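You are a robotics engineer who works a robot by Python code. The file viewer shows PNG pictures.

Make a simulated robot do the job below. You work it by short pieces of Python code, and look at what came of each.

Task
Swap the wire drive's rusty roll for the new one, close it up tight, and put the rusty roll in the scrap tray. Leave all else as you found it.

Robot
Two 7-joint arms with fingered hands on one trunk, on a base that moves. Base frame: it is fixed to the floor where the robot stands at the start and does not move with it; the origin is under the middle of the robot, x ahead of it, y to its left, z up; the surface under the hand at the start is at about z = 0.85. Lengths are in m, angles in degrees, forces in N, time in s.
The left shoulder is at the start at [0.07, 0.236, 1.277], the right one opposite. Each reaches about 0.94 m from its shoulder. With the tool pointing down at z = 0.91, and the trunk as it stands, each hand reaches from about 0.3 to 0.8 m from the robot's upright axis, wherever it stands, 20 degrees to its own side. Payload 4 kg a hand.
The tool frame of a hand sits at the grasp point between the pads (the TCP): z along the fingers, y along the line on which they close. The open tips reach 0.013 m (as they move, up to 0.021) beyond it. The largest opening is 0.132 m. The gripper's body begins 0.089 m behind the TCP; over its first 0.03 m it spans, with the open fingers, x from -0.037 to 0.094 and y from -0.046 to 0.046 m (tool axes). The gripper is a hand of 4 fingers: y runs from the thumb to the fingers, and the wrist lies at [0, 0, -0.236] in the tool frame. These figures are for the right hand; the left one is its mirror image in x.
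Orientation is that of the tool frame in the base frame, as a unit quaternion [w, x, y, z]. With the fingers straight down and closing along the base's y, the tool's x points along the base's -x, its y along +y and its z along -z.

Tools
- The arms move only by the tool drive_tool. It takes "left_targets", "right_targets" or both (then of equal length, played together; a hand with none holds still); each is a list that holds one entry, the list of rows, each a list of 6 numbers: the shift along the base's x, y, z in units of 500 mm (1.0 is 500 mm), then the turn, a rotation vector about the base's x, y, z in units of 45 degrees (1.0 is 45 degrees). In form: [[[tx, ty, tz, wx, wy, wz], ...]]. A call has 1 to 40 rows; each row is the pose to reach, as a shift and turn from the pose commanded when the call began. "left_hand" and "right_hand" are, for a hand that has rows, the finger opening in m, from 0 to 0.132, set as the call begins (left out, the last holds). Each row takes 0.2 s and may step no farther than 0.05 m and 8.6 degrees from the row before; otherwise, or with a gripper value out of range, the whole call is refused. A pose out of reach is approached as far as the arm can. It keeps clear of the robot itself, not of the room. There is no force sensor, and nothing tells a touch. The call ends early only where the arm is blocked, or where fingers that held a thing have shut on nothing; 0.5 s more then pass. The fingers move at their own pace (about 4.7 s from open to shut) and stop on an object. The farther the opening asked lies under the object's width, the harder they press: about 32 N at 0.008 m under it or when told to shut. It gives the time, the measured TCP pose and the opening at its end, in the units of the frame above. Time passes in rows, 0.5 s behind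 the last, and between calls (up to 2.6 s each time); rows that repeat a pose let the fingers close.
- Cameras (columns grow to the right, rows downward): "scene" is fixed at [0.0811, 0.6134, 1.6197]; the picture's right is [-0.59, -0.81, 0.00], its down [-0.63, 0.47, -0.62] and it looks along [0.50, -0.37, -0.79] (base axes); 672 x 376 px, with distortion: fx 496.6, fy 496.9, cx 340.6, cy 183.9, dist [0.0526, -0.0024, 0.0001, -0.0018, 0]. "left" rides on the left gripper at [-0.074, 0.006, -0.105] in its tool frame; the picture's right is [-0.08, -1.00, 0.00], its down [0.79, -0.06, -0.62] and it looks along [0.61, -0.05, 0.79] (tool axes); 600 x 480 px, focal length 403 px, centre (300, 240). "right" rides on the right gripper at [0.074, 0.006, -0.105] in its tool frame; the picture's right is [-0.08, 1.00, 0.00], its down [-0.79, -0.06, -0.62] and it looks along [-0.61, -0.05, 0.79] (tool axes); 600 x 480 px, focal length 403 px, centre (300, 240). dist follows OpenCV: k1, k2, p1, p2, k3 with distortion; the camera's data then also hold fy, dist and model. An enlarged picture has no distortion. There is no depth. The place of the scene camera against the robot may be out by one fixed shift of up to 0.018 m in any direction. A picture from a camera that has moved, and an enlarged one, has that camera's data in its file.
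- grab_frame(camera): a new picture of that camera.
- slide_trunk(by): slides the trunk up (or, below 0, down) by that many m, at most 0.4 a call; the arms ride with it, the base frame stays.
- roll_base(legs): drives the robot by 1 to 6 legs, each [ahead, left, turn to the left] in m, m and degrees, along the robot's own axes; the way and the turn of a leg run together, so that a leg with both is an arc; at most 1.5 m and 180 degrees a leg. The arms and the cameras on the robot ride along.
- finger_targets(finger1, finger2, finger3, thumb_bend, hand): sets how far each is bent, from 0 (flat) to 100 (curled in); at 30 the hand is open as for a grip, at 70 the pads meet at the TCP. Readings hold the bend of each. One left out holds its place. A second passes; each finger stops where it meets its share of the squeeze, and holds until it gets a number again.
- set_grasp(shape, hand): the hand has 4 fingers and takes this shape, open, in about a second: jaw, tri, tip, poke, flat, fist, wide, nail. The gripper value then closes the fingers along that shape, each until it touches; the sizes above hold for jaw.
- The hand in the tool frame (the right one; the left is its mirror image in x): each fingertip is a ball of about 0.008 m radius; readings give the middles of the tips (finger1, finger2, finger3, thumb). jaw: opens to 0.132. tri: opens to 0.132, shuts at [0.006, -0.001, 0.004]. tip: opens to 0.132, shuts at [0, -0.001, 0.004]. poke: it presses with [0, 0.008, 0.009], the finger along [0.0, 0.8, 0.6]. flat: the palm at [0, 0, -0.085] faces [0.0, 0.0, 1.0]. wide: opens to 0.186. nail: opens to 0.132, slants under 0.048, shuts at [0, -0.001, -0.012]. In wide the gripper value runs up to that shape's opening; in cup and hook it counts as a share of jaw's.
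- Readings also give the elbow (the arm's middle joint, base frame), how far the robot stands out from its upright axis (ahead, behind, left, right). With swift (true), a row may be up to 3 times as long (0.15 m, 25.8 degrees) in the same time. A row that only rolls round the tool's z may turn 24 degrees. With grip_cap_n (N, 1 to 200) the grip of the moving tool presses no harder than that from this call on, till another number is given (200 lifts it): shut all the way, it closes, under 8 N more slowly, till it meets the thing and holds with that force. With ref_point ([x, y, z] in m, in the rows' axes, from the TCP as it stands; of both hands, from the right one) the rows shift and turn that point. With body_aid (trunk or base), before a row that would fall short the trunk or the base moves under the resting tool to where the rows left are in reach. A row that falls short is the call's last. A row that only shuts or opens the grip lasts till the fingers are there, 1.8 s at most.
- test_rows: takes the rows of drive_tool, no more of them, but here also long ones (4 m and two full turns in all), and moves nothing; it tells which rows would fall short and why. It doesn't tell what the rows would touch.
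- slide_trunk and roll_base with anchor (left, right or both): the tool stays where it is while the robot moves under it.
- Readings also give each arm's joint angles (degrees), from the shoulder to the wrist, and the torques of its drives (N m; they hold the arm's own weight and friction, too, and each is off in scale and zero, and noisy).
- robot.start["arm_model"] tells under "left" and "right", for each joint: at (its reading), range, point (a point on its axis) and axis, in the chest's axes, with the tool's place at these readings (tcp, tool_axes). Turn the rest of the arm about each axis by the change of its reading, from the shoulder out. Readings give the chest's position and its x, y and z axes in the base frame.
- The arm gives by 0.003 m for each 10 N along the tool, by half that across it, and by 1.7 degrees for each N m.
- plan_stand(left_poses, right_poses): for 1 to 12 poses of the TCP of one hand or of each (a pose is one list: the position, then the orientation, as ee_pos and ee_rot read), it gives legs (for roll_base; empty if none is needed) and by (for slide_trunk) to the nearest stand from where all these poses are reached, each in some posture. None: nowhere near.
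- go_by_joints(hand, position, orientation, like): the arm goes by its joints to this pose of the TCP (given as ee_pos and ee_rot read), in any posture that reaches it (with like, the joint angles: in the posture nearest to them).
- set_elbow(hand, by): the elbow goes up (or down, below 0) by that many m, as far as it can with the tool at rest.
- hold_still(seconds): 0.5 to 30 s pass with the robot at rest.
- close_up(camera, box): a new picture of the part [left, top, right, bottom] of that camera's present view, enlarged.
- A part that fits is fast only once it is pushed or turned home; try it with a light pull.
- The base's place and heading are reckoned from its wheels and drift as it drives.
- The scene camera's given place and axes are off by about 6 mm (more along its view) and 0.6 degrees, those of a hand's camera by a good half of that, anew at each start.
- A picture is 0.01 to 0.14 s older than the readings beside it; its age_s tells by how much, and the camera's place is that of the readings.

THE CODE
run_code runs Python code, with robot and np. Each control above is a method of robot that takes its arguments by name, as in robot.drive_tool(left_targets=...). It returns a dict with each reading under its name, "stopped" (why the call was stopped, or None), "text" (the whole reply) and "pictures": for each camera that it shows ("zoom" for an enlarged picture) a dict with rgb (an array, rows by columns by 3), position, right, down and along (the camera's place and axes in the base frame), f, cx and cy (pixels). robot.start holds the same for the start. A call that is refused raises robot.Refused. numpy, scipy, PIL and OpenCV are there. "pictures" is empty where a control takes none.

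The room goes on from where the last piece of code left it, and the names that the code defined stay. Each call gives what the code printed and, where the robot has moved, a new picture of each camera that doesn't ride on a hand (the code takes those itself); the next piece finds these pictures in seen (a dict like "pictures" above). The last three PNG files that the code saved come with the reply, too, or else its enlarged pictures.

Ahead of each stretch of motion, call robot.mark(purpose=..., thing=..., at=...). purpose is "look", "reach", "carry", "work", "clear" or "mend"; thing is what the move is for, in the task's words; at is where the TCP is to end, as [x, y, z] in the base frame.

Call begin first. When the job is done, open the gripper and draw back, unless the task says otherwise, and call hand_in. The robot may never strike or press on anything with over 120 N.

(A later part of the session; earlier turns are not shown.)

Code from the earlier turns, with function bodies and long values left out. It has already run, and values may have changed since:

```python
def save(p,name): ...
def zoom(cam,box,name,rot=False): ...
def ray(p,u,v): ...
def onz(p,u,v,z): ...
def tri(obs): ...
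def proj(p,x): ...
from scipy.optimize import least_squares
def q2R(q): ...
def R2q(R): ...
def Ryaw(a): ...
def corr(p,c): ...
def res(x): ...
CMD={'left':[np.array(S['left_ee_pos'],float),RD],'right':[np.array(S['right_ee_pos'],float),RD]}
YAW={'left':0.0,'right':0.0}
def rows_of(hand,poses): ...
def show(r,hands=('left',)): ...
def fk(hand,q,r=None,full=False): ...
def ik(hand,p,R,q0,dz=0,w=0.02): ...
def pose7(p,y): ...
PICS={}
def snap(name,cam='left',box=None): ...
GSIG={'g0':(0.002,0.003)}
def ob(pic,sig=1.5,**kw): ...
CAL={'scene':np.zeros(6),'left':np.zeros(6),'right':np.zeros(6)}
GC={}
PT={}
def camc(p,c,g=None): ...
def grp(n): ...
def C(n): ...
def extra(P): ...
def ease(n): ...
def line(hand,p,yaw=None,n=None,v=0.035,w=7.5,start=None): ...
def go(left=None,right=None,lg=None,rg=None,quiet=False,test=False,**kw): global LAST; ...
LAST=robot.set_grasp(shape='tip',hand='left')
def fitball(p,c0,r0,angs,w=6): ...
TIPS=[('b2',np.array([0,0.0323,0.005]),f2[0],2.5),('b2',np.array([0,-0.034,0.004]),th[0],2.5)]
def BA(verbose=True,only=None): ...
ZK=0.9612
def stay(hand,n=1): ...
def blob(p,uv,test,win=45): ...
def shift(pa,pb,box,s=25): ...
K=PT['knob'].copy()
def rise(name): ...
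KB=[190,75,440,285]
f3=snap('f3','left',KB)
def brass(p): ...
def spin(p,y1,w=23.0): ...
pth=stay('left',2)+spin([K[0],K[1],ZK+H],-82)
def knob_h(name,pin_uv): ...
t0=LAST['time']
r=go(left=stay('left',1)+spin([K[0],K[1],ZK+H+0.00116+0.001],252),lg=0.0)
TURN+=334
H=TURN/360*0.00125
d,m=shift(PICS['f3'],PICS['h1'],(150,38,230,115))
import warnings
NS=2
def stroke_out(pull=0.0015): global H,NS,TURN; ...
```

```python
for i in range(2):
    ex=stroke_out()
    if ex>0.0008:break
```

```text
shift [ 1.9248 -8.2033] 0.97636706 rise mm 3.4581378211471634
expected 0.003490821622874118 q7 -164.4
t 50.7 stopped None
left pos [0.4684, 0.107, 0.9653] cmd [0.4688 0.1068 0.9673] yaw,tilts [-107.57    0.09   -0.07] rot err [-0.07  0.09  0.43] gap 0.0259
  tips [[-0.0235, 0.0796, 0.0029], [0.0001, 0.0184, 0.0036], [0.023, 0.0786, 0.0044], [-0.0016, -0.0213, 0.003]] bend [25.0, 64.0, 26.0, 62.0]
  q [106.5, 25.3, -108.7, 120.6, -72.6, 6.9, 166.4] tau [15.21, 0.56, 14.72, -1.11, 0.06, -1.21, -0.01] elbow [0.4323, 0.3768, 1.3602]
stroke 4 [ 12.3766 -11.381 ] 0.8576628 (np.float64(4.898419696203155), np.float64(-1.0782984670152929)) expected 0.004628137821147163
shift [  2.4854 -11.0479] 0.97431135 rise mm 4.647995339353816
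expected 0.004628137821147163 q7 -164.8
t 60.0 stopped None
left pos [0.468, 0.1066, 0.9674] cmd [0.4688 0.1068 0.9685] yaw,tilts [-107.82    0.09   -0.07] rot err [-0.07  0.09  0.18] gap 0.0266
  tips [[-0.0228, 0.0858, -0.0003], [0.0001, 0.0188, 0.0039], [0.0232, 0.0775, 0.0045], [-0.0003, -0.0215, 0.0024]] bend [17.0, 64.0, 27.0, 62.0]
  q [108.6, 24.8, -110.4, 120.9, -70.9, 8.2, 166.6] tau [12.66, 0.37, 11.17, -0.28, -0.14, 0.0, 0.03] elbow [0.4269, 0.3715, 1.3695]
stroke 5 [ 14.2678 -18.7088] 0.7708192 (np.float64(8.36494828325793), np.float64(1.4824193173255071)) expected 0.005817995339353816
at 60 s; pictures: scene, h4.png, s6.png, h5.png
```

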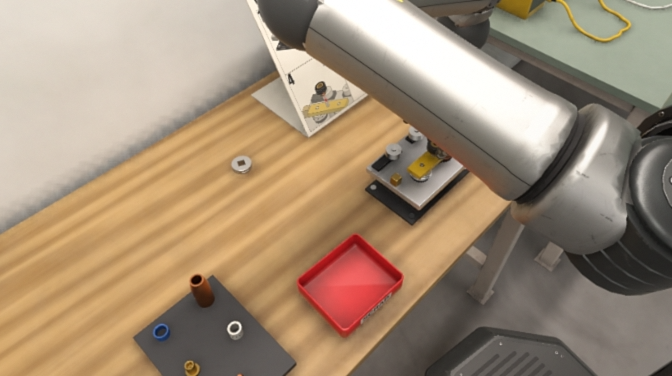

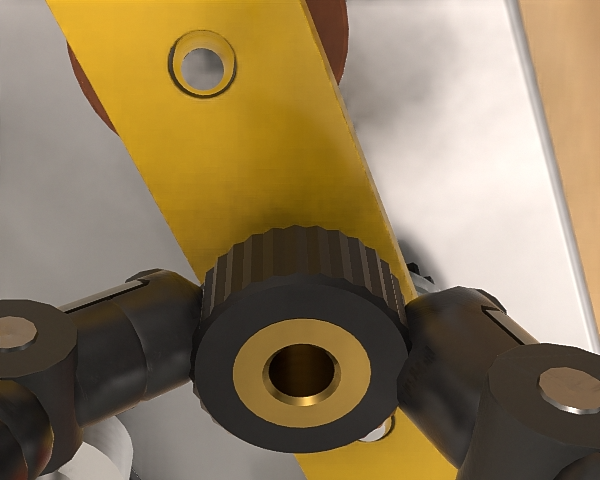

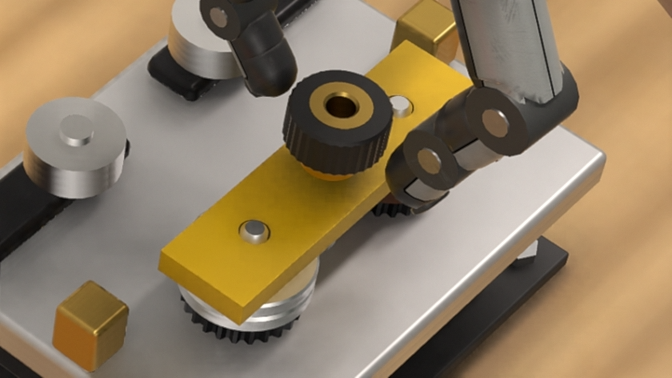

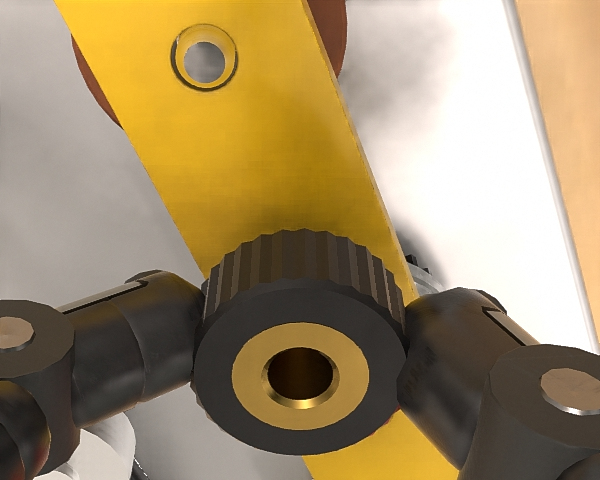

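```python
from scipy.ndimage import gaussian_filter1d
def route(hand,wps,v=0.04,w=7.8,slow=(0.25,0.25),sm=0.9,n=None):
    # waypoints (x,y,z,yaw); rounded corners, eased ends
    W=np.array([np.r_[CMD[hand][0],YAW[hand]]]+[np.array(x,float) for x in wps])
    cost=lambda D:np.maximum(np.linalg.norm(D[:,:3],axis=1)/v,np.abs(D[:,3])/w)
    T=np.r_[0,np.cumsum(np.maximum(cost(np.diff(W,axis=0)),1.5))]
    tt=np.arange(-3*sm,T[-1]+3*sm,0.02);X=np.array([np.interp(tt,T,W[:,k]) for k in range(4)]).T
    X=gaussian_filter1d(X,sm/0.02,axis=0,mode='nearest',truncate=2.0)
    a,b=-1.2*sm,T[-1]+1.2*sm;m=max(n or 0,int(np.ceil(b-a)));ts=np.linspace(a,b,m+1)[1:]
    Y=np.array([np.interp(ts,tt,X[:,k]) for k in range(4)]).T;Y[-1]=W[-1]
    return [(y[:3].copy(),float(y[3])) for y in Y]
def zof(name,xy,uv):
    c=C(name);s=least_squares(lambda z:proj(c,[xy[0],xy[1],z[0]])-uv,[0.9]);return s.x[0],s.fun
print('plate bottom',zof('e3',PT['plNL'],(74,49)),zof('zs2',PT['plNL'],(237,325)))
print({k:PT[k] for k in ('baseN','boltF','prL','prR','t1','t2','t3','t4')})
print('table',zof('zs_drive',PT['baseN'],(296,364)))
KT=np.array([0.56,0.355,0.85+0.0205])
PL=route('left',[[K[0],K[1],0.985,252],[K[0],K[1],1.005,252],[KT[0],KT[1]-0.005,0.995,180],[KT[0],KT[1],0.90,180],[KT[0],KT[1],KT[2]+0.008,180]])
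PYAW=np.degrees(np.arctan2(*(PT['pinL']-PT['pinR'])[[1,0]]));print(PYAW)
PR=stay('right',4)+route('right',[[0.52,0.0,1.08,70],[K[0],K[1],0.995,PYAW]])
print(len(PL),len(PR))
for i in range(max(len(PL),len(PR))):print(PL[min(i,len(PL)-1)][:2],PR[min(i,len(PR)-1)][:2])
go(left=PL,right=PR,test=True)
```

```text
plate bottom (np.float64(0.9315609226043231), array([1.1399, 1.0514])) (np.float64(0.9324358279529942), array([1.6211, 0.3121]))
{'baseN': array([0.4148, 0.1941, 0.8545]), 'boltF': array([0.5239, 0.2   , 0.86  ]), 'prL': array([0.529 , 0.1512, 0.9337]), 'prR': array([0.54  , 0.0837, 0.9337]), 't1': array([0.4465, 0.3031, 0.8832]), 't2': array([0.3342, 0.2893, 0.8831]), 't3': array([0.3178, 0.4211, 0.8815]), 't4': array([0.4308, 0.4352, 0.8828])}
table (np.float64(0.8503776056402003), array([-0.9077, -0.1779]))
99.1785799326646
19 19
(array([0.4688, 0.1068, 0.9715]), 252.00000000000006) (array([ 0.6727, -0.0491,  1.1426]), 0.0)
(array([0.4688, 0.1068, 0.9786]), 252.00000000000006) (array([ 0.6727, -0.0491,  1.1426]), 0.0)
(array([0.469 , 0.1073, 0.9893]), 251.85682600182628) (array([ 0.6727, -0.0491,  1.1426]), 0.0)
(array([0.471 , 0.1126, 0.9987]), 250.27112042673463) (array([ 0.6727, -0.0491,  1.1426]), 0.0)
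(array([0.4768, 0.128 , 1.0031]), 245.7107406598876) (array([ 0.6679, -0.0475,  1.1406]), 2.2123011431966506)
(array([0.4855, 0.1513, 1.0032]), 238.82059925657714) (array([ 0.6565, -0.0439,  1.136 ]), 7.429370394760376)
(array([0.495 , 0.1766, 1.0021]), 231.32450099711812) (array([ 0.6405, -0.0387,  1.1294]), 14.781315986532924)
(array([0.5045, 0.202 , 1.0011]), 223.82457256813504) (array([ 0.6236, -0.0333,  1.1225]), 22.516421315377226)
(array([0.514 , 0.2273, 1.    ]), 216.3246441391518) (array([ 0.6067, -0.0279,  1.1155]), 30.251526644221528)
(array([0.5235, 0.2526, 0.999 ]), 208.8247157101687) (array([ 0.5898, -0.0225,  1.1086]), 37.98663197306584)
(array([0.533, 0.278, 0.998]), 201.32478728118556) (array([ 0.573 , -0.017 ,  1.1017]), 45.72173730191014)
(array([0.5425, 0.3033, 0.9969]), 193.82521563395738) (array([ 0.5561, -0.0116,  1.0948]), 53.456842630754444)
(array([0.5514, 0.3271, 0.9934]), 186.82015172489608) (array([ 0.5393, -0.0056,  1.0875]), 61.19194795959875)
(array([0.5575, 0.3441, 0.979 ]), 181.9961540139055) (array([0.5232, 0.0053, 1.0768]), 68.92705328844309)
(array([0.5598, 0.3517, 0.9499]), 180.1961298679816) (array([0.5085, 0.0257, 1.0597]), 76.66215861728739)
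(array([0.56  , 0.3539, 0.9172]), 179.99999999999997) (array([0.4948, 0.0527, 1.0381]), 84.39726394613169)
(array([0.56  , 0.3548, 0.8938]), 179.99999999999997) (array([0.4819, 0.0796, 1.0166]), 91.7490848740712)
(array([0.56  , 0.355 , 0.8824]), 179.99999999999997) (array([0.4727, 0.0987, 1.0014]), 96.96621803044371)
(array([0.56  , 0.355 , 0.8785]), 180.0) (array([0.4688, 0.1068, 0.995 ]), 99.1785799326646)
every row is in reach
left fingertips at the last pose, as now bent (base frame): [[0.537, 0.269, 0.879], [0.56, 0.336, 0.875], [0.583, 0.277, 0.875], [0.56, 0.376, 0.877]]
right fingertips at the last pose, as now bent (base frame): [[0.398, 0.072, 0.991], [0.394, 0.094, 0.991], [0.391, 0.117, 0.991], [0.541, 0.118, 0.992]]
at 60 s; pictures: scene
```

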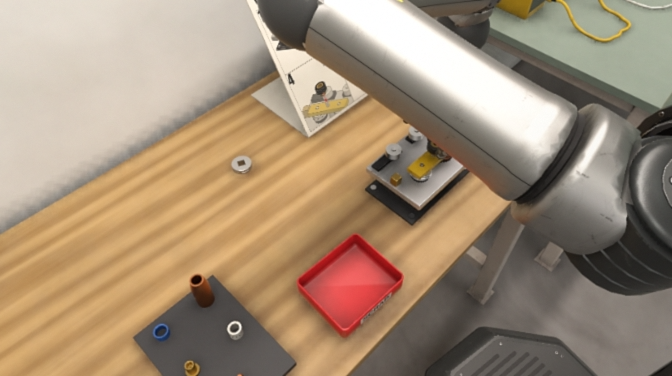

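```python
robot.mark(purpose='carry',thing="wire drive's knob (left hand); right hand to the plate",at=[float(v) for v in KT])
r=go(left=PL,right=PR,rg=0.048)
snap('i1');snap('j1','right');snap('j2','right',[150,40,450,280]);
```

```text
t 65.0 stopped None
left pos [0.5598, 0.3557, 0.8784] cmd [0.56   0.355  0.8785] yaw,tilts [-179.77    0.11    0.11] rot err [0.11 0.11 0.23] gap 0.0266
  tips [[-0.0228, 0.0858, -0.0003], [0.0001, 0.0188, 0.0039], [0.0232, 0.0775, 0.0045], [-0.0003, -0.0215, 0.0024]] bend [17.0, 64.0, 27.0, 62.0]
  q [103.5, 50.9, -125.3, 100.2, -64.1, 3.9, 47.8] tau [13.24, -1.84, 11.33, 0.13, -0.05, -0.02, -0.03] elbow [0.3496, 0.5116, 1.3137]
right pos [0.4671, 0.1076, 0.9961] cmd [0.4688 0.1068 0.995 ] yaw,tilts [99.08 -0.01 -0.16] rot err [-0.16 -0.01 -0.1 ] gap 0.0484
  tips [[0.0232, 0.0331, 0.0045], [0.0003, 0.0315, 0.0056], [-0.0237, 0.0326, 0.0051], [0.0004, -0.0326, 0.0032]] bend [56.0, 56.0, 56.0, 55.0]
  q [120.1, -5.5, -115.4, 102.4, -56.2, 23.4, 9.1] tau [12.33, 5.18, 5.27, -3.27, -0.52, -0.09, 0.24] elbow [0.4214, -0.1526, 1.4368]
at 65 s; pictures: scene, i1.png, j1.png, j2.png
```

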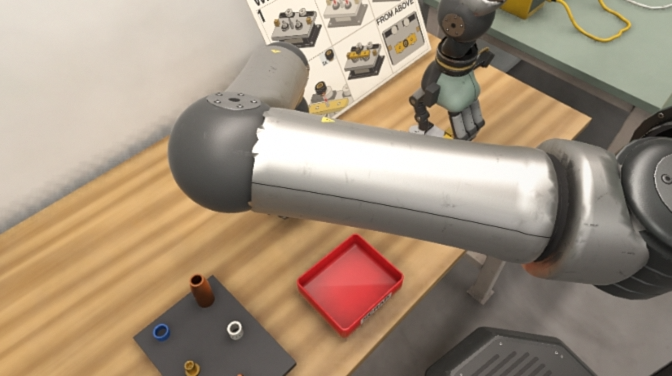

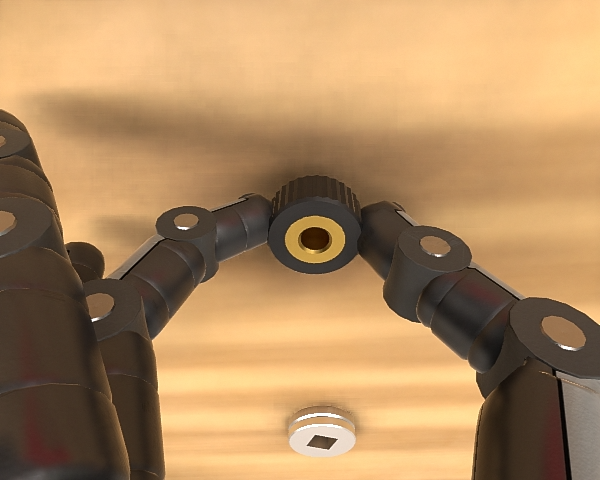

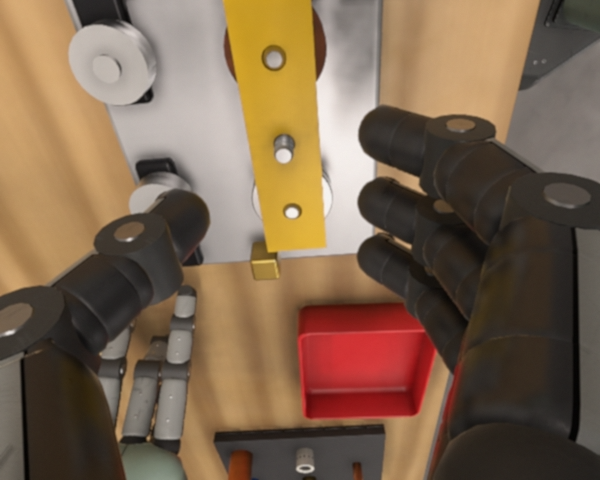

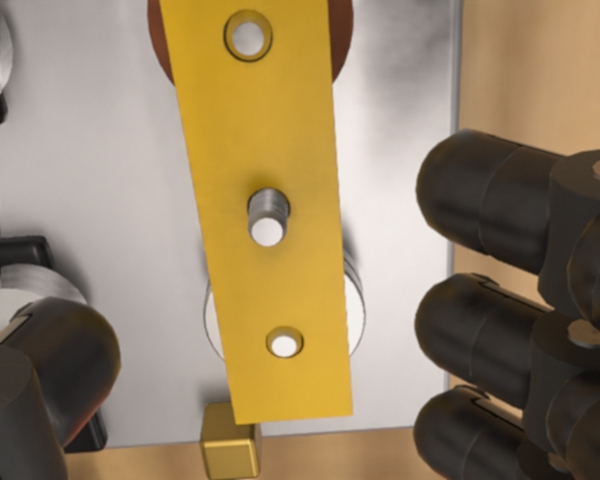

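```python
j2=PICS['j2']
fb=[fitball(j2,(474,185),57,np.arange(110,270,5)),fitball(j2,(465,323),51,np.arange(110,260,5)),fitball(j2,(460,436),47,np.arange(130,240,5)),fitball(j2,(60,357),60,np.arange(-90,25,5))]
print(fb)
for X,f in zip([[0.0233,0.0323,0.005],[0,0.0323,0.005],[-0.0233,0.0323,0.005],[0,-0.033,0.0035]],fb):TIPS.append(('j2',np.array(X),f[0],2.5))
ob('j2',1,pinL=(284.5,346),pinR=(248,39),plFL=(235.5,424),plNL=(352.5,415))
ob('j1',1,prR=(106,69))
GSIG['j']=(0.0015,0.003)
BA(only=['knob','pinL','pinR','plFL']);print(GC['j'])
print('stud top',zof('j2',K,(267,232)))
i2=snap('i2','left',[272,390,372,470])
print(onz(C('i2'),300,310,0.862),onz(C('zs_new'),326,193,0.862))
```

```text
[(array([471.8319, 187.0561]), np.float64(0.06511241598191417), np.float64(0.48694305436645224)), (array([464.4401, 324.0693]), np.float64(0.05988798173718266), np.float64(0.391204934338114)), (array([457.1426, 433.049 ]), np.float64(0.052943394629020264), np.float64(0.2732773822424184)), (array([ 61.0267, 356.7987]), np.float64(0.06858096456194505), np.float64(0.47430924765350335))]
cost 30.9 n 98
scene [ 0.0116 -0.005   0.0003  0.0031 -0.0039  0.0004] +- [0.0032 0.003  0.0031 0.0036 0.0038 0.0033]
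left [-0.0034 -0.0038  0.0062  0.0044 -0.0024 -0.0045] +- [0.0004 0.0005 0.0006 0.003  0.0027 0.0028]
right [ 0.0057  0.0007  0.0021 -0.0011  0.002   0.0035] +- [0.0006 0.0006 0.0007 0.0043 0.0041 0.0034]
knob [0.4688 0.1068 0.963 ] +- [0.0002 0.0003 0.0007]
pinL [0.4633 0.1404 0.9424] +- [0.0003 0.0003 0.0006]
pinR [0.4744 0.0732 0.9425] +- [0.0003 0.0003 0.0006]
plFL [0.4741 0.1667 0.9405] +- [0.0003 0.0004 0.0007]
[ 0.0011 -0.0009 -0.0009  0.      0.0002 -0.0013]
stud top (np.float64(0.9519867066980227), array([0.0996, 0.0063]))
[0.7218 0.3775 0.862 ] [0.7275 0.377  0.862 ]
at 65 s; pictures: i2.png
```

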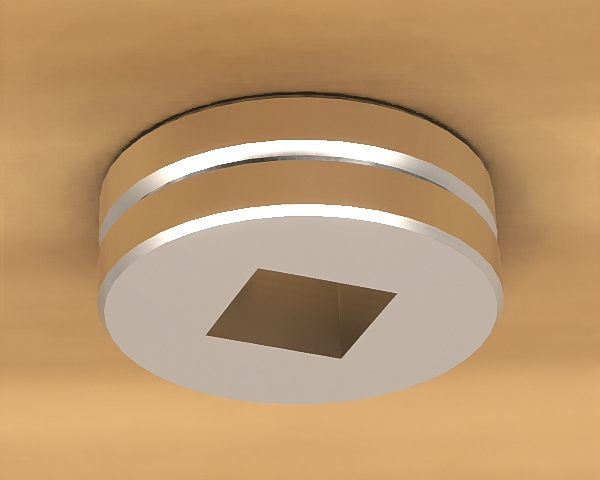

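```python
sqi=[(258,268),(397,294),(341,359),(206,335)]
sqs=[(289,181),(347,164),(362,205),(303,222)]
print([onz(C('i2'),*u,0.862) for u in sqi]);print([onz(C('zs_new'),*u,0.862) for u in sqs])
A=[onz(C('i2'),*u,0.862) for u in sqi];B=[onz(C('zs_new'),*u,0.862) for u in sqs]
for k,(u,a) in enumerate(zip(sqi,A)):
    j=np.argmin([np.linalg.norm((a-np.mean(A,0))-(b-np.mean(B,0))) for b in B])
    ob('i2',1.5,**{'n%d'%k:u});ob('zs_new',1.5,**{'n%d'%k:sqs[j]})
BA(only=['knob','pinR','n0','n1','n2','n3'])
def sqfit(P):
    P=np.array(P);c=P.mean(0);z=(P[:,0]-c[0])+1j*(P[:,1]-c[1])
    return c,np.degrees(np.angle(-np.sum(z**4)))/4,np.abs(z).mean()*2**.5
print(sqfit([PT['n%d'%k] for k in range(4)]),sqfit(A),sqfit(B))
NR=sqfit([PT['n%d'%k] for k in range(4)])[0]
c=C('i2');print('dia',np.linalg.norm(onz(c,97,298,NR[2]-.001)-onz(c,504,298,NR[2]-.001)))
dd=(c['position']-NR)[:2];dd/=np.linalg.norm(dd)
for uv in [(299,204),(299,156),(299,96),(299,92)]:print(uv,zof('i2',NR[:2]+dd*0.02,uv))
```

```text
[array([0.7139, 0.3726, 0.862 ]), array([0.7177, 0.3864, 0.862 ]), array([0.7314, 0.3827, 0.862 ]), array([0.7277, 0.3689, 0.862 ])]
[array([0.7361, 0.3823, 0.862 ]), array([0.7326, 0.3683, 0.862 ]), array([0.719 , 0.3719, 0.862 ]), array([0.7227, 0.3859, 0.862 ])]
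cost 32.5 n 102
scene [ 0.0127 -0.0068 -0.0017  0.0002 -0.0053 -0.0034] +- [0.0031 0.0028 0.0027 0.0031 0.0037 0.0024]
left [-0.0036 -0.0038  0.0062  0.0038 -0.0013 -0.006 ] +- [0.0004 0.0005 0.0006 0.003  0.0026 0.0026]
right [ 0.0056  0.0007  0.0021 -0.001   0.0028  0.0028] +- [0.0006 0.0006 0.0007 0.0043 0.0041 0.0034]
knob [0.4688 0.1069 0.9629] +- [0.0002 0.0003 0.0006]
pinR [0.4744 0.0732 0.9423] +- [0.0003 0.0003 0.0006]
n0 [0.7193 0.3732 0.8596] +- [0.0028 0.0007 0.0017]
n1 [0.7228 0.3874 0.8598] +- [0.0027 0.0007 0.0017]
n2 [0.7364 0.3836 0.86  ] +- [0.0028 0.0007 0.0017]
n3 [0.7331 0.3695 0.8597] +- [0.0029 0.0007 0.0017]
(array([0.7279, 0.3784, 0.8598]), np.float64(-14.448415430130808), np.float64(0.014341164947092932)) (array([0.7227, 0.3777, 0.862 ]), np.float64(-15.16588430460862), np.float64(0.014265769100507962)) (array([0.7276, 0.3771, 0.862 ]), np.float64(-14.624020154936249), np.float64(0.014227992201692366))
dia 0.04043723460935083
(299, 204) (np.float64(0.8589641445817323), array([-2.8946,  0.1117]))
(299, 156) (np.float64(0.8542314113055124), array([-4.7443,  0.1831]))
(299, 96) (np.float64(0.8480934924700146), array([-7.0565,  0.2723]))
(299, 92) (np.float64(0.8476751856350202), array([-7.2107,  0.2783]))
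at 65 s; pictures: none, as the robot has not moved
```

```python
KT[2]=0.8697
PG=np.array([K[0]+0.0003,K[1],0.942])
robot.mark(purpose='carry',thing="wire drive's knob (left hand); right hand to the plate",at=[float(v) for v in KT])
r=go(left=line('left',KT,n=5),right=line('right',PG,n=5),rg=0.042)
snap('k1','right');snap('l1','left',KB)
robot.mark(purpose='reach',thing="wire drive's plate",at=[float(v) for v in PG])
r=go(left=stay('left'),right=stay('right'),lg=0.052,rg=0.0)
snap('m1','right',[120,0,450,330]);snap('n1','left',KB);
```

```text
t 66.5 stopped None
left pos [0.5601, 0.355, 0.869] cmd [0.56   0.355  0.8697] yaw,tilts [-179.77    0.11    0.11] rot err [0.11 0.11 0.23] gap 0.0266
  tips [[-0.0228, 0.0858, -0.0003], [-0.0002, 0.0205, 0.0038], [0.0232, 0.0775, 0.0045], [0.0001, -0.0199, 0.0014]] bend [17.0, 63.0, 27.0, 62.0]
  q [102.4, 50.7, -125.4, 99.7, -63.3, 3.4, 47.6] tau [12.77, -1.24, 10.86, 0.43, 0.02, -0.15, -0.05] elbow [0.3565, 0.5089, 1.3099]
right pos [0.4676, 0.106, 0.9424] cmd [0.4691 0.1068 0.942 ] yaw,tilts [99.08  0.15 -0.17] rot err [-0.17  0.15 -0.1 ] gap 0.0421
  tips [[0.0228, 0.0291, 0.0045], [-0.0006, 0.0285, 0.0052], [-0.0237, 0.0284, 0.0044], [-0.0007, -0.0294, 0.004]] bend [58.0, 58.0, 58.0, 57.0]
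  q [115.0, -7.9, -119.9, 100.9, -53.0, 18.3, 9.1] tau [12.73, 4.47, 5.73, -1.71, -0.56, -0.21, 0.36] elbow [0.4313, -0.1453, 1.4044]
t 68.2 stopped None
left pos [0.5599, 0.356, 0.8691] cmd [0.56   0.355  0.8697] yaw,tilts [-179.77    0.11    0.11] rot err [0.11 0.11 0.23] gap 0.0522
  tips [[-0.0235, 0.1008, -0.0084], [-0.0007, 0.034, 0.0044], [0.0235, 0.1022, -0.0119], [-0.0002, -0.0355, 0.0024]] bend [4.0, 54.0, 2.0, 54.0]
  q [102.5, 50.8, -125.5, 99.7, -63.3, 3.4, 47.5] tau [13.19, -1.48, 11.13, 0.41, -0.05, -0.06, -0.02] elbow [0.3533, 0.5082, 1.3102]
right pos [0.469, 0.1059, 0.9447] cmd [0.4691 0.1068 0.942 ] yaw,tilts [99.08 -0.01 -0.16] rot err [-0.16 -0.01 -0.1 ] gap 0.0268
  tips [[0.023, 0.0211, 0.0049], [-0.0001, 0.0205, 0.0051], [-0.0235, 0.0211, 0.005], [0.0002, -0.0202, 0.0031]] bend [62.0, 62.0, 62.0, 62.0]
  q [115.1, -7.8, -119.9, 100.9, -53.0, 18.3, 9.1] tau [12.17, 3.32, 6.65, -2.32, -0.36, 0.46, 0.19] elbow [0.4313, -0.1453, 1.4044]
at 68 s; pictures: scene, l1.png, m1.png, n1.png
```

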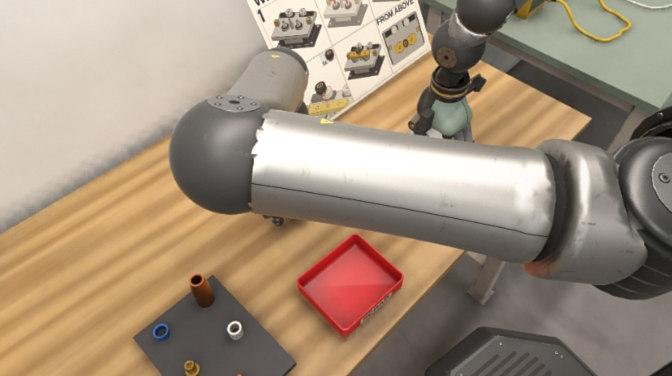

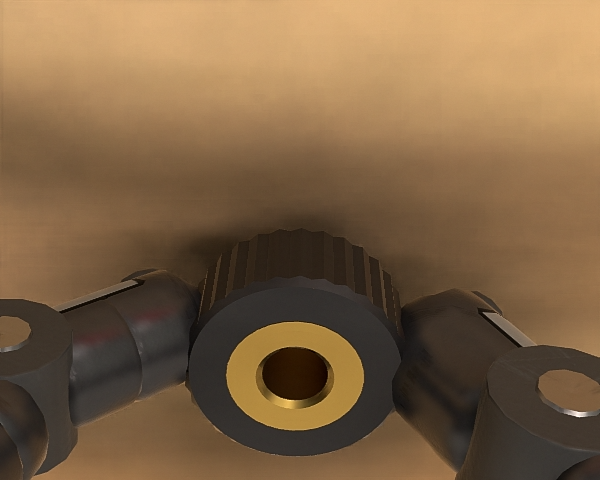

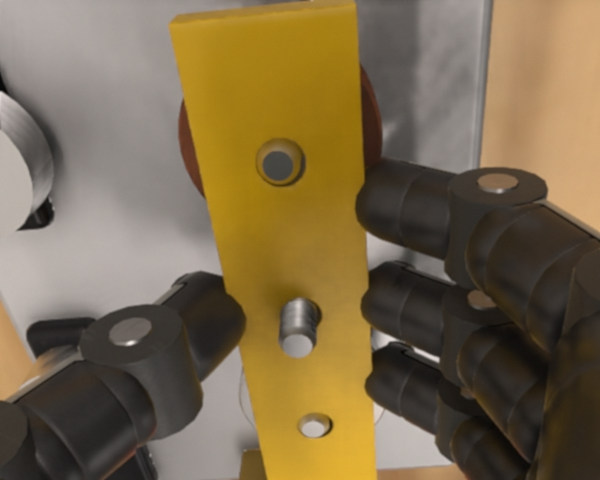

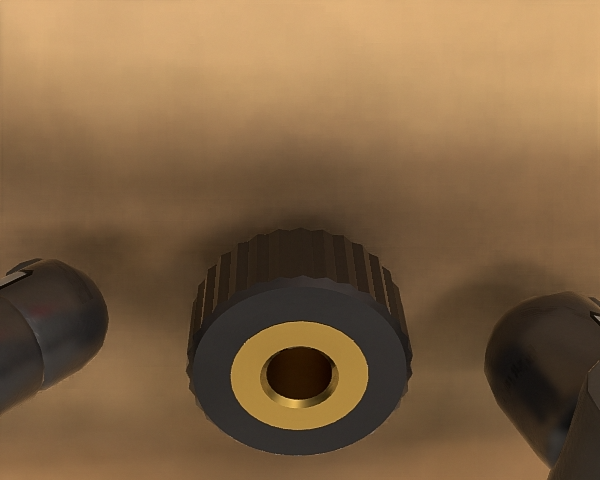

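```python
robot.mark(purpose='carry',thing="wire drive's plate (lift off)",at=[float(PG[0]),float(PG[1]),0.972])
r=go(left=line('left',[KT[0],KT[1],0.97],n=7),right=line('right',PG+[0,0,0.03],n=7),lg=0.056)
snap('o1','right',[120,0,450,330]);
print(shift(PICS['m1'],PICS['o1'],(160,12,230,50),s=10))
```

```text
t 70.0 stopped None
left pos [0.5592, 0.3554, 0.9705] cmd [0.56  0.355 0.97 ] yaw,tilts [-179.77    0.     -0.  ] rot err [-0.   -0.    0.23] gap 0.0552
  tips [[-0.0226, 0.1019, -0.0121], [-0.0003, 0.0363, 0.0051], [0.0235, 0.1022, -0.0119], [0.0004, -0.0372, 0.0031]] bend [2.0, 53.0, 2.0, 53.0]
  q [113.9, 53.1, -122.0, 104.3, -74.4, 10.4, 48.8] tau [12.22, -3.29, 11.91, -0.29, -0.1, 0.11, 0.03] elbow [0.3303, 0.5168, 1.3539]
right pos [0.4681, 0.1059, 0.973] cmd [0.4691 0.1068 0.972 ] yaw,tilts [99.08 -0.01 -0.16] rot err [-0.16 -0.01 -0.1 ] gap 0.0267
  tips [[0.023, 0.0211, 0.0049], [-0.0001, 0.0205, 0.0051], [-0.0235, 0.0211, 0.005], [0.0002, -0.0202, 0.0031]] bend [62.0, 62.0, 62.0, 63.0]
  q [118.1, -6.5, -117.3, 102.0, -54.7, 21.1, 9.3] tau [12.52, 5.15, 5.76, -3.19, -0.56, -0.06, 0.27] elbow [0.4246, -0.1484, 1.4257]
(array([ 2.6476, -0.1574]), np.float32(0.76389354))
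at 70 s; pictures: scene, o1.png
```

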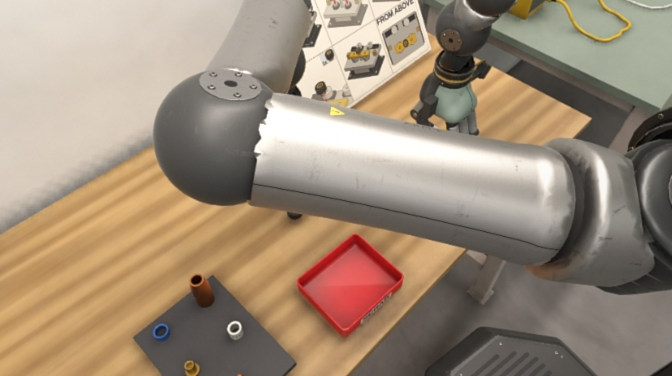

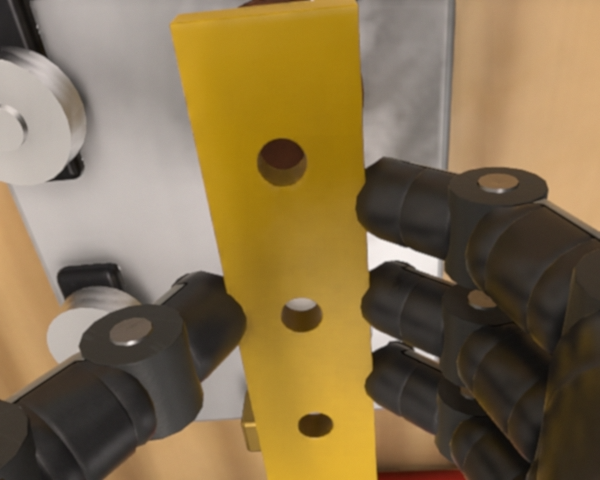

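```python
SH=PT['pinR'].copy()
robot.mark(purpose='reach',thing="rusty roll (right hand holds the plate aside)",at=[float(SH[0]),float(SH[1]),0.985])
PR=route('right',[[PG[0]+0.003,PG[1]-0.03,0.995,PYAW],[0.50,-0.20,1.0,PYAW]],v=0.035)
PL=route('left',[[0.55,0.325,1.0,172],[SH[0],SH[1],0.985,PYAW]])
print(len(PL),len(PR),min(np.linalg.norm(PL[min(i,len(PL)-1)][0]-PR[min(i,len(PR)-1)][0]) for i in range(20)))
go(left=PL,right=PR,test=True)
r=go(left=PL,right=PR)
snap('p1');p=C('p1');u=proj(p,[SH[0],SH[1],0.931]);snap('p2','left',[u[0]-65,u[1]-52,u[0]+65,u[1]+52]);snap('s7','scene',[400,128,470,188]);
```

```text
13 12 0.26026281637938664
every row is in reach
left fingertips at the last pose, as now bent (base frame): [[0.37, 0.08, 0.997], [0.439, 0.067, 0.98], [0.377, 0.034, 0.997], [0.511, 0.079, 0.982]]
right fingertips at the last pose, as now bent (base frame): [[0.481, -0.227, 0.996], [0.478, -0.204, 0.996], [0.474, -0.181, 0.996], [0.518, -0.197, 0.998]]
t 73.8 stopped None
left pos [0.474, 0.0728, 0.9842] cmd [0.4744 0.0732 0.985 ] yaw,tilts [99.17 -0.25 -0.06] rot err [-0.06 -0.25 -0.01] gap 0.0552
  tips [[-0.0226, 0.1019, -0.0121], [-0.0003, 0.0363, 0.0051], [0.0235, 0.1022, -0.0119], [0.0004, -0.0372, 0.0031]] bend [2.0, 53.0, 2.0, 53.0]
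  q [112.6, 18.8, -111.5, 117.7, -67.9, 12.3, 16.6] tau [12.78, 0.78, 10.88, -0.35, -0.07, -0.04, 0.01] elbow [0.432, 0.3384, 1.3942]
right pos [0.4982, -0.1999, 1.002] cmd [ 0.5 -0.2  1. ] yaw,tilts [99.08  0.   -0.  ] rot err [-0.  -0.  -0.1] gap 0.0259
  tips [[0.023, 0.0211, 0.0049], [-0.0001, 0.0205, 0.0051], [-0.0235, 0.0211, 0.005], [0.0002, -0.0202, 0.0031]] bend [62.0, 62.0, 62.0, 63.0]
  q [124.2, 41.7, -126.6, 122.3, -66.5, 14.3, -23.6] tau [10.78, -6.55, 6.28, -2.4, -0.53, -0.17, 0.29] elbow [0.3553, -0.4274, 1.4176]
at 74 s; pictures: scene, p1.png, p2.png, s7.png
```

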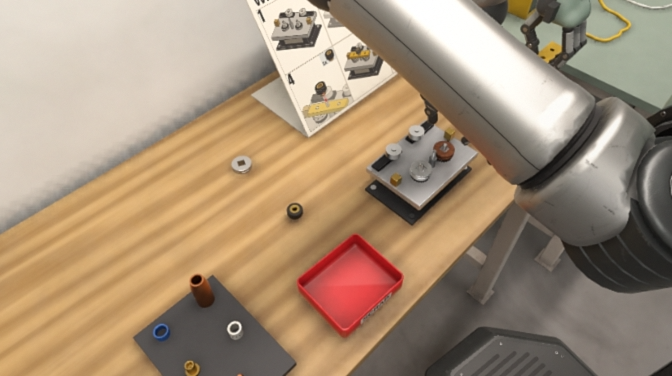

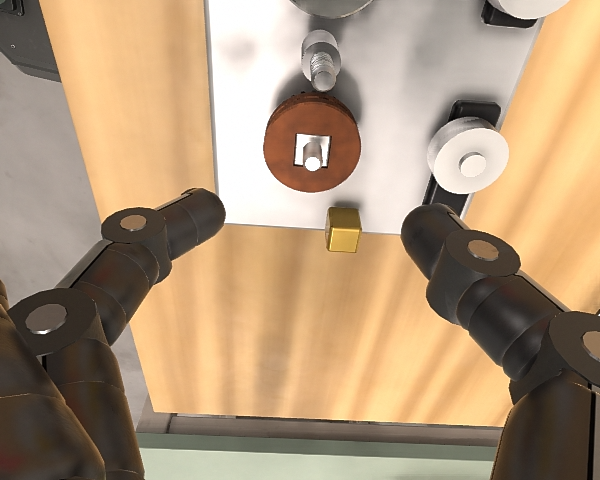

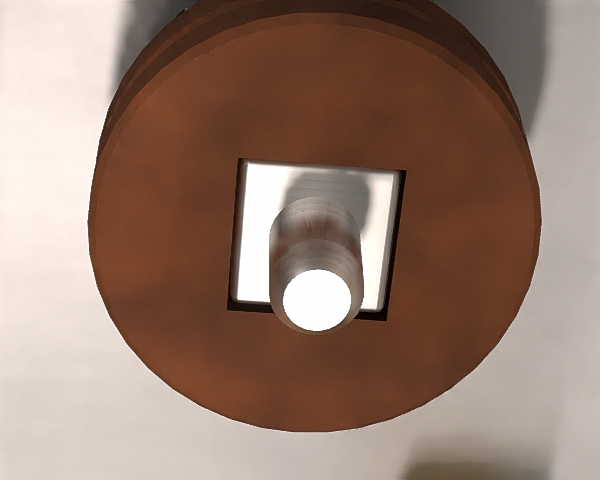

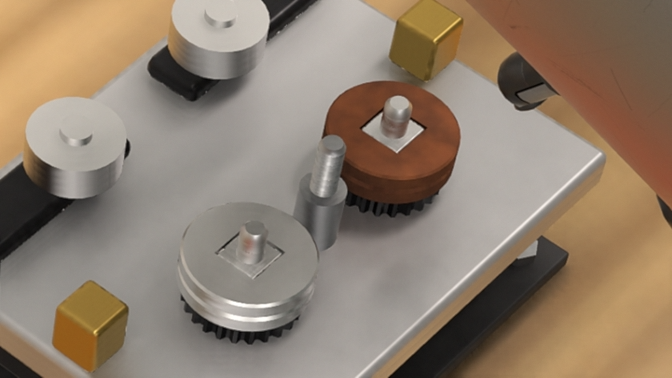

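```python
ob('p2',2,pinR=(317,300));ob('p1',1,prR=(472,165))
ob('s7',1.5,stud=(332,143));ob('j2',1,stud=(267,232))
sqp=[(238,157.5),(406.5,170),(386.5,321),(227,310)];sqs=[(361,127),(396,153),(427,127)]
A=[onz(C('p2'),*u,0.931) for u in sqp];B=[onz(C('s7'),*u,0.931) for u in sqs]
for k,u in enumerate(sqp):ob('p2',1.5,**{'r%d'%k:u})
for u,b in zip(sqs,B):
    k=np.argmin([np.linalg.norm(a-b) for a in A]);ob('s7',1.5,**{'r%d'%k:u})
_extra0=extra
def extra(P):
    r=_extra0(P)+[(P['r0'][2]-P['r%d'%k][2])/1e-4 for k in(1,2,3)]+[(P['n0'][2]-P['n%d'%k][2])/1e-4 for k in(1,2,3)]
    return r+list((P['stud']-P['knob'])[:2]/2e-4)
BA(only=['knob','stud','pinR','r0','r1','r2','r3']);print(GC['p'])
print(sqfit([PT['r%d'%k] for k in range(4)]))
zr=PT['r0'][2]
print('shaft',sqfit([onz(C('p2'),*u,zr-0.0005) for u in [(245,158),(401,170),(384,314),(233,303)]]))
```

```text
cost 37.7 n 117
scene [ 0.013  -0.007  -0.0013  0.0002 -0.0057 -0.0041] +- [0.003  0.0027 0.0026 0.003  0.0036 0.0023]
left [-0.0038 -0.0038  0.0061  0.0037 -0.001  -0.0069] +- [0.0004 0.0005 0.0006 0.0029 0.0026 0.0025]
right [ 0.0055  0.0007  0.0021 -0.0013  0.0034  0.0024] +- [0.0006 0.0006 0.0007 0.0043 0.004  0.0033]
knob [0.4691 0.1069 0.963 ] +- [0.0002 0.0003 0.0006]
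stud [0.4691 0.1069 0.9518] +- [0.0002 0.0003 0.0007]
pinR [0.4747 0.0732 0.9424] +- [0.0002 0.0002 0.0006]
r0 [0.4664 0.0795 0.9321] +- [0.0003 0.0005 0.001 ]
r1 [0.4807 0.0819 0.9321] +- [0.0003 0.0005 0.001 ]
r2 [0.4831 0.0676 0.9321] +- [0.0003 0.0005 0.0011]
r3 [0.4688 0.0652 0.9321] +- [0.0003 0.0005 0.001 ]
[-0.0006 -0.0001  0.     -0.      0.0001 -0.0001]
(array([0.4748, 0.0735, 0.9321]), np.float64(9.484152280619918), np.float64(0.014505344782687207))
shaft (array([0.4748, 0.0737, 0.9316]), np.float64(9.49564426021807), np.float64(0.013736845818911807))
at 74 s; pictures: none, as the robot has not moved
```

```python
K=PT['knob'].copy();SH=PT['pinR'].copy();SQ=9.4
print('board',[onz(C('pl0'),*u,0.857) for u in [(245,163),(215,2)]],'tray',np.mean([PT['t%d'%k] for k in(1,2,3,4)],0))
RG=np.array([SH[0],SH[1]+0.0001,0.9318])
robot.mark(purpose='reach',thing="rusty roll",at=[float(v) for v in RG])
r=go(left=line('left',RG,n=6),lg=0.048)
RB=[225,140,405,290]
snap('q1','left',RB)
r=go(left=stay('left'),lg=0.029)
snap('r1','left',RB)
robot.mark(purpose='carry',thing="rusty roll",at=[float(RG[0]),float(RG[1]),0.962])
r=go(left=line('left',RG+[0,0,0.03],n=6))
snap('t1','left',[215,100,415,290]);
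```

```text
board [array([0.3264, 0.5078, 0.857 ]), array([0.516 , 0.5393, 0.857 ])] tray [0.3811 0.3622 0.8827]
t 75.4 stopped None
left pos [0.4756, 0.0746, 0.933] cmd [0.4747 0.0733 0.9318] yaw,tilts [99.17 -0.16  0.01] rot err [ 0.01 -0.16 -0.01] gap 0.0476
  tips [[-0.0225, 0.1024, -0.0114], [0.0004, 0.0319, 0.0047], [0.0227, 0.0991, -0.0087], [-0.0004, -0.0336, 0.0037]] bend [1.0, 55.0, 3.0, 56.0]
  q [107.5, 17.1, -116.1, 115.8, -64.3, 6.1, 15.5] tau [13.2, 0.68, 11.14, -0.04, -0.03, -0.12, -0.01] elbow [0.4457, 0.3308, 1.3661]
t 76.7 stopped None
left pos [0.4761, 0.0742, 0.9327] cmd [0.4747 0.0733 0.9318] yaw,tilts [99.17 -0.16  0.01] rot err [ 0.01 -0.16 -0.01] gap 0.0344
  tips [[-0.0236, 0.0939, -0.0052], [0.0, 0.0256, 0.0048], [0.0229, 0.0922, -0.0029], [-0.0005, -0.0256, 0.0033]] bend [10.0, 59.0, 12.0, 60.0]
  q [107.5, 17.1, -116.1, 115.7, -64.3, 6.1, 15.4] tau [13.24, 0.67, 10.74, 0.29, -0.22, 0.34, -0.03] elbow [0.4445, 0.3295, 1.3628]
t 78.4 stopped None
left pos [0.4741, 0.0723, 0.9617] cmd [0.4747 0.0733 0.9618] yaw,tilts [99.17 -0.16  0.01] rot err [ 0.01 -0.16 -0.01] gap 0.0344
  tips [[-0.0236, 0.0802, 0.004], [0.0, 0.0256, 0.0048], [0.0227, 0.0881, -0.001], [-0.0005, -0.0256, 0.0033]] bend [24.0, 59.0, 16.0, 60.0]
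  q [110.5, 18.2, -113.5, 117.1, -66.3, 9.6, 16.2] tau [12.91, 0.22, 10.86, -0.57, 0.0, -0.08, -0.05] elbow [0.4402, 0.3385, 1.3817]
at 78 s; pictures: scene, q1.png, r1.png, t1.png
```

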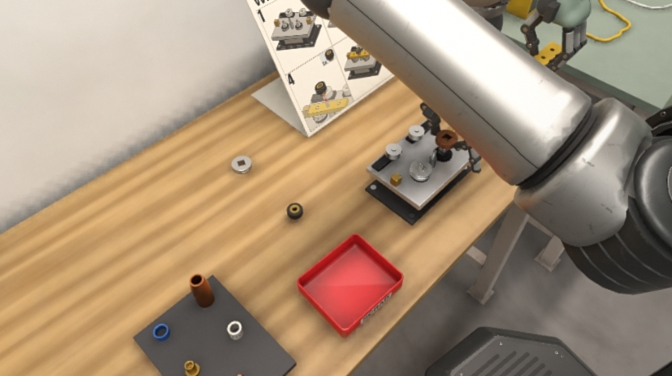

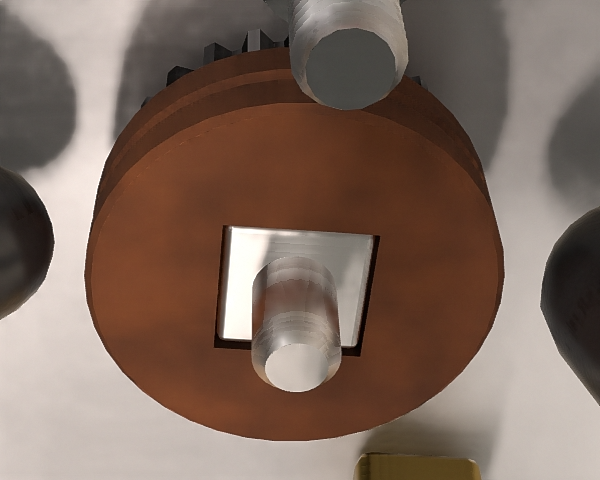

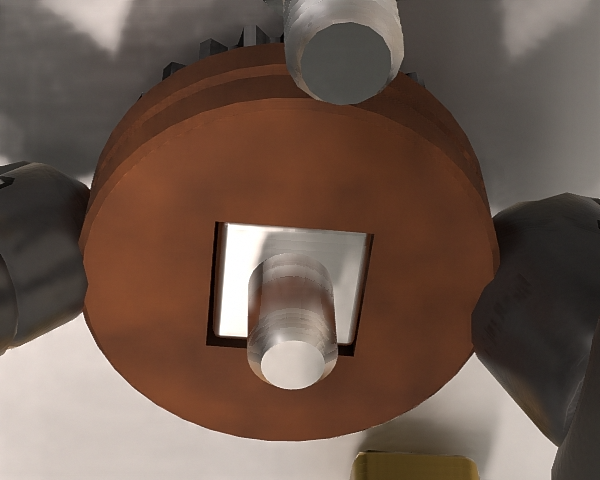

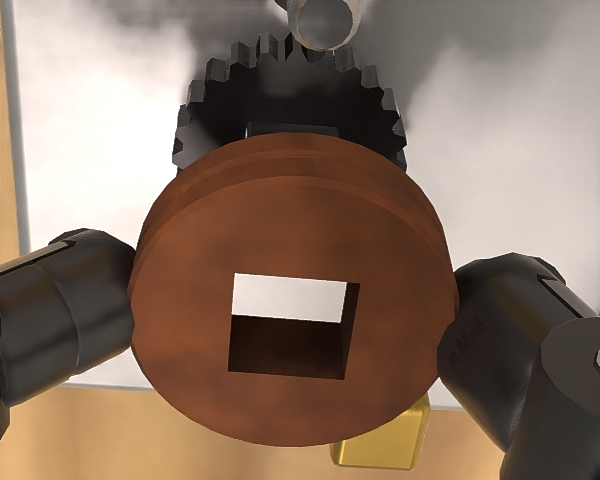

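```python
TR=np.array([0.392,0.368,0.867])
robot.mark(purpose='carry',thing="rusty roll to the scrap tray",at=[float(v) for v in TR])
PL=route('left',[[RG[0],RG[1],0.992,PYAW-4],[TR[0],TR[1]-0.01,0.985,14],[TR[0],TR[1],0.915,7]])
go(left=PL+[(TR,7)],test=True)
r=go(left=PL)
snap('u1');snap('s8','scene',[285,200,420,345]);
```

```text
every row is in reach
left fingertips at the last pose, as now bent (base frame): [[0.405, 0.45, 0.864], [0.389, 0.394, 0.862], [0.359, 0.452, 0.868], [0.395, 0.343, 0.864]]
t 82.6 stopped None
left pos [0.3939, 0.3678, 0.9157] cmd [0.392 0.368 0.915] yaw,tilts [7.22 0.14 0.34] rot err [0.34 0.14 0.22] gap 0.0341
  tips [[-0.0236, 0.0802, 0.004], [0.0, 0.0256, 0.0048], [0.0227, 0.0881, -0.001], [-0.0005, -0.0256, 0.0033]] bend [24.0, 59.0, 16.0, 60.0]
  q [117.1, 73.8, -132.2, 134.5, -73.6, -6.1, -115.6] tau [7.45, -4.86, 10.17, 1.6, -0.04, -0.2, 0.03] elbow [0.2319, 0.5829, 1.3112]
at 83 s; pictures: scene, u1.png, s8.png
```

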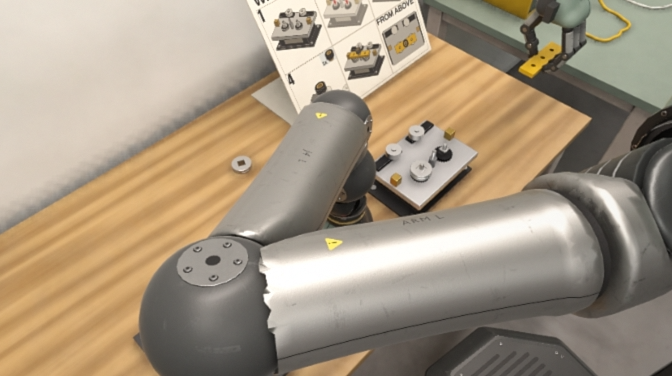

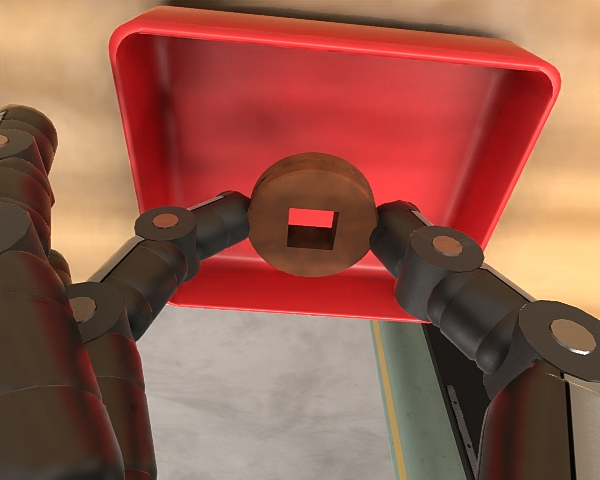

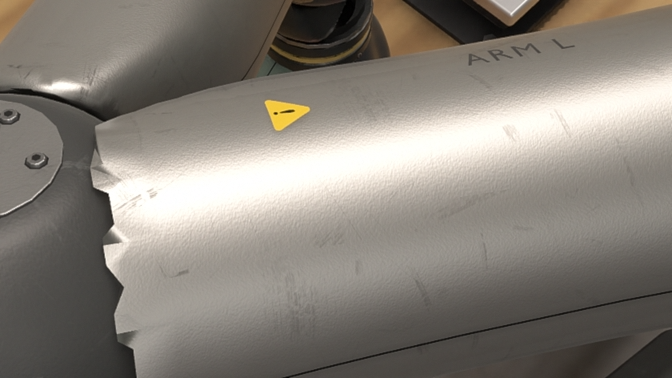

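```python
def toolcam(n):
    p=PICS[n];c=camc(p,CAL[p['cam']]);Ri=p['eR'].inv();q=dict(c);q['position']=Ri.apply(c['position']-p['ee'])
    for k in('right','down','along'):q[k]=Ri.apply(c[k])
    return q
tc=toolcam('u1');print(tc)
zr_=0.915-0.8827
for uv in [(110,60),(118,60),(134,200),(140,200),(559,100),(551,100),(490,235),(484,235),(300,38)]:print(uv,onz(tc,*uv,zr_))
def onx(c,u,v,x):
    o,d=ray(c,u,v);return o+d*(x-o[0])/d[0]
for nm,uv,x in [('f2 dip',(166,220),-0.0095),('f2 dip edge',(135,226),-0.0095),('f2 pip',(80,307),-0.0105),('th ip',(448,245),-0.0105),('th ip edge',(484,255),-0.0105),('th mp',(574,336),-0.0115),('f1 dip',(-8,141),-0.033),('f1 dip edge',(37,140),-0.033)]:print(nm,onx(tc,*uv,x))
```

```text
{'position': array([-0.0726,  0.0086, -0.0998]), 'right': array([-0.0824, -0.9966,  0.003 ]), 'down': array([ 0.7868, -0.0669, -0.6138]), 'along': array([ 0.6118, -0.0482,  0.7895]), 'f': 403.0, 'cx': 300.0, 'cy': 240.0}
(110, 60) [-0.0354  0.0648  0.0323]
(118, 60) [-0.0356  0.0623  0.0323]
(134, 200) [0.0157 0.066  0.0323]
(140, 200) [0.0155 0.0637 0.0323]
(559, 100) [-0.0351 -0.0789  0.0323]
(551, 100) [-0.0349 -0.0763  0.0323]
(490, 235) [ 0.0205 -0.077   0.0323]
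(484, 235) [ 0.0208 -0.0745  0.0323]
(300, 38) [-0.0465  0.0068  0.0323]
f2 dip [-0.0095  0.0387 -0.0137]
f2 dip edge [-0.0095  0.0456 -0.0171]
f2 pip [-0.0105  0.0468 -0.0457]
th ip [-0.0105 -0.035  -0.0175]
th ip edge [-0.0105 -0.0435 -0.0207]
th mp [-0.0115 -0.0524 -0.0467]
f1 dip [-0.033   0.0687 -0.0226]
f1 dip edge [-0.033   0.0607 -0.0206]
at 83 s; pictures: none, as the robot has not moved
```

```python
TR=np.array([0.392,0.368,0.8665])+Ryaw(7).apply([0,0.008,0])
robot.mark(purpose='carry',thing="rusty roll to the scrap tray",at=[float(v) for v in TR])
r=go(left=route('left',[[TR[0],TR[1],0.90,7],[TR[0],TR[1],TR[2],7]],v=0.018,sm=0.6))
snap('v1')
r=go(left=stay('left')+line('left',[TR[0],TR[1],0.925],n=4),lg=0.046)
snap('w1')
NR=np.mean([PT['n%d'%k] for k in range(4)],0);print(NR)
GY=75.3
PL=route('left',[[TR[0]+0.04,TR[1],0.945,15],[NR[0]-0.02,NR[1],0.935,GY-4],[NR[0],NR[1],0.895,GY]])
go(left=PL+[(np.r_[NR[:2],0.862],GY)],test=True)
```

```text
t 84.1 stopped None
left pos [0.3919, 0.3758, 0.8675] cmd [0.391  0.3759 0.8665] yaw,tilts [7.22 0.01 0.23] rot err [0.23 0.01 0.22] gap 0.0347
  tips [[-0.0236, 0.0802, 0.004], [0.0, 0.0256, 0.0048], [0.0227, 0.0881, -0.001], [-0.0005, -0.0256, 0.0033]] bend [24.0, 59.0, 16.0, 60.0]
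  q [101.9, 74.7, -125.6, 129.7, -69.1, -12.9, -121.1] tau [6.99, -1.6, 8.75, 1.62, -0.07, 0.02, -0.05] elbow [0.2322, 0.5831, 1.288]
t 86.3 stopped None
left pos [0.3922, 0.3764, 0.9262] cmd [0.391  0.3759 0.925 ] yaw,tilts [7.22 0.02 0.34] rot err [0.34 0.02 0.22] gap 0.046
  tips [[-0.023, 0.1008, -0.012], [0.0003, 0.031, 0.0045], [0.0228, 0.1017, -0.0111], [-0.0001, -0.0324, 0.0033]] bend [3.0, 56.0, 2.0, 56.0]
  q [108.6, 77.6, -119.9, 134.5, -79.0, -5.6, -117.4] tau [6.95, -3.64, 10.0, 1.2, -0.05, -0.03, 0.04] elbow [0.2165, 0.5891, 1.2966]
[0.7279 0.3785 0.8598]
every row is in reach
left fingertips at the last pose, as now bent (base frame): [[0.636, 0.426, 0.873], [0.698, 0.386, 0.857], [0.624, 0.382, 0.873], [0.759, 0.37, 0.859]]
at 86 s; pictures: scene, v1.png, w1.png
```

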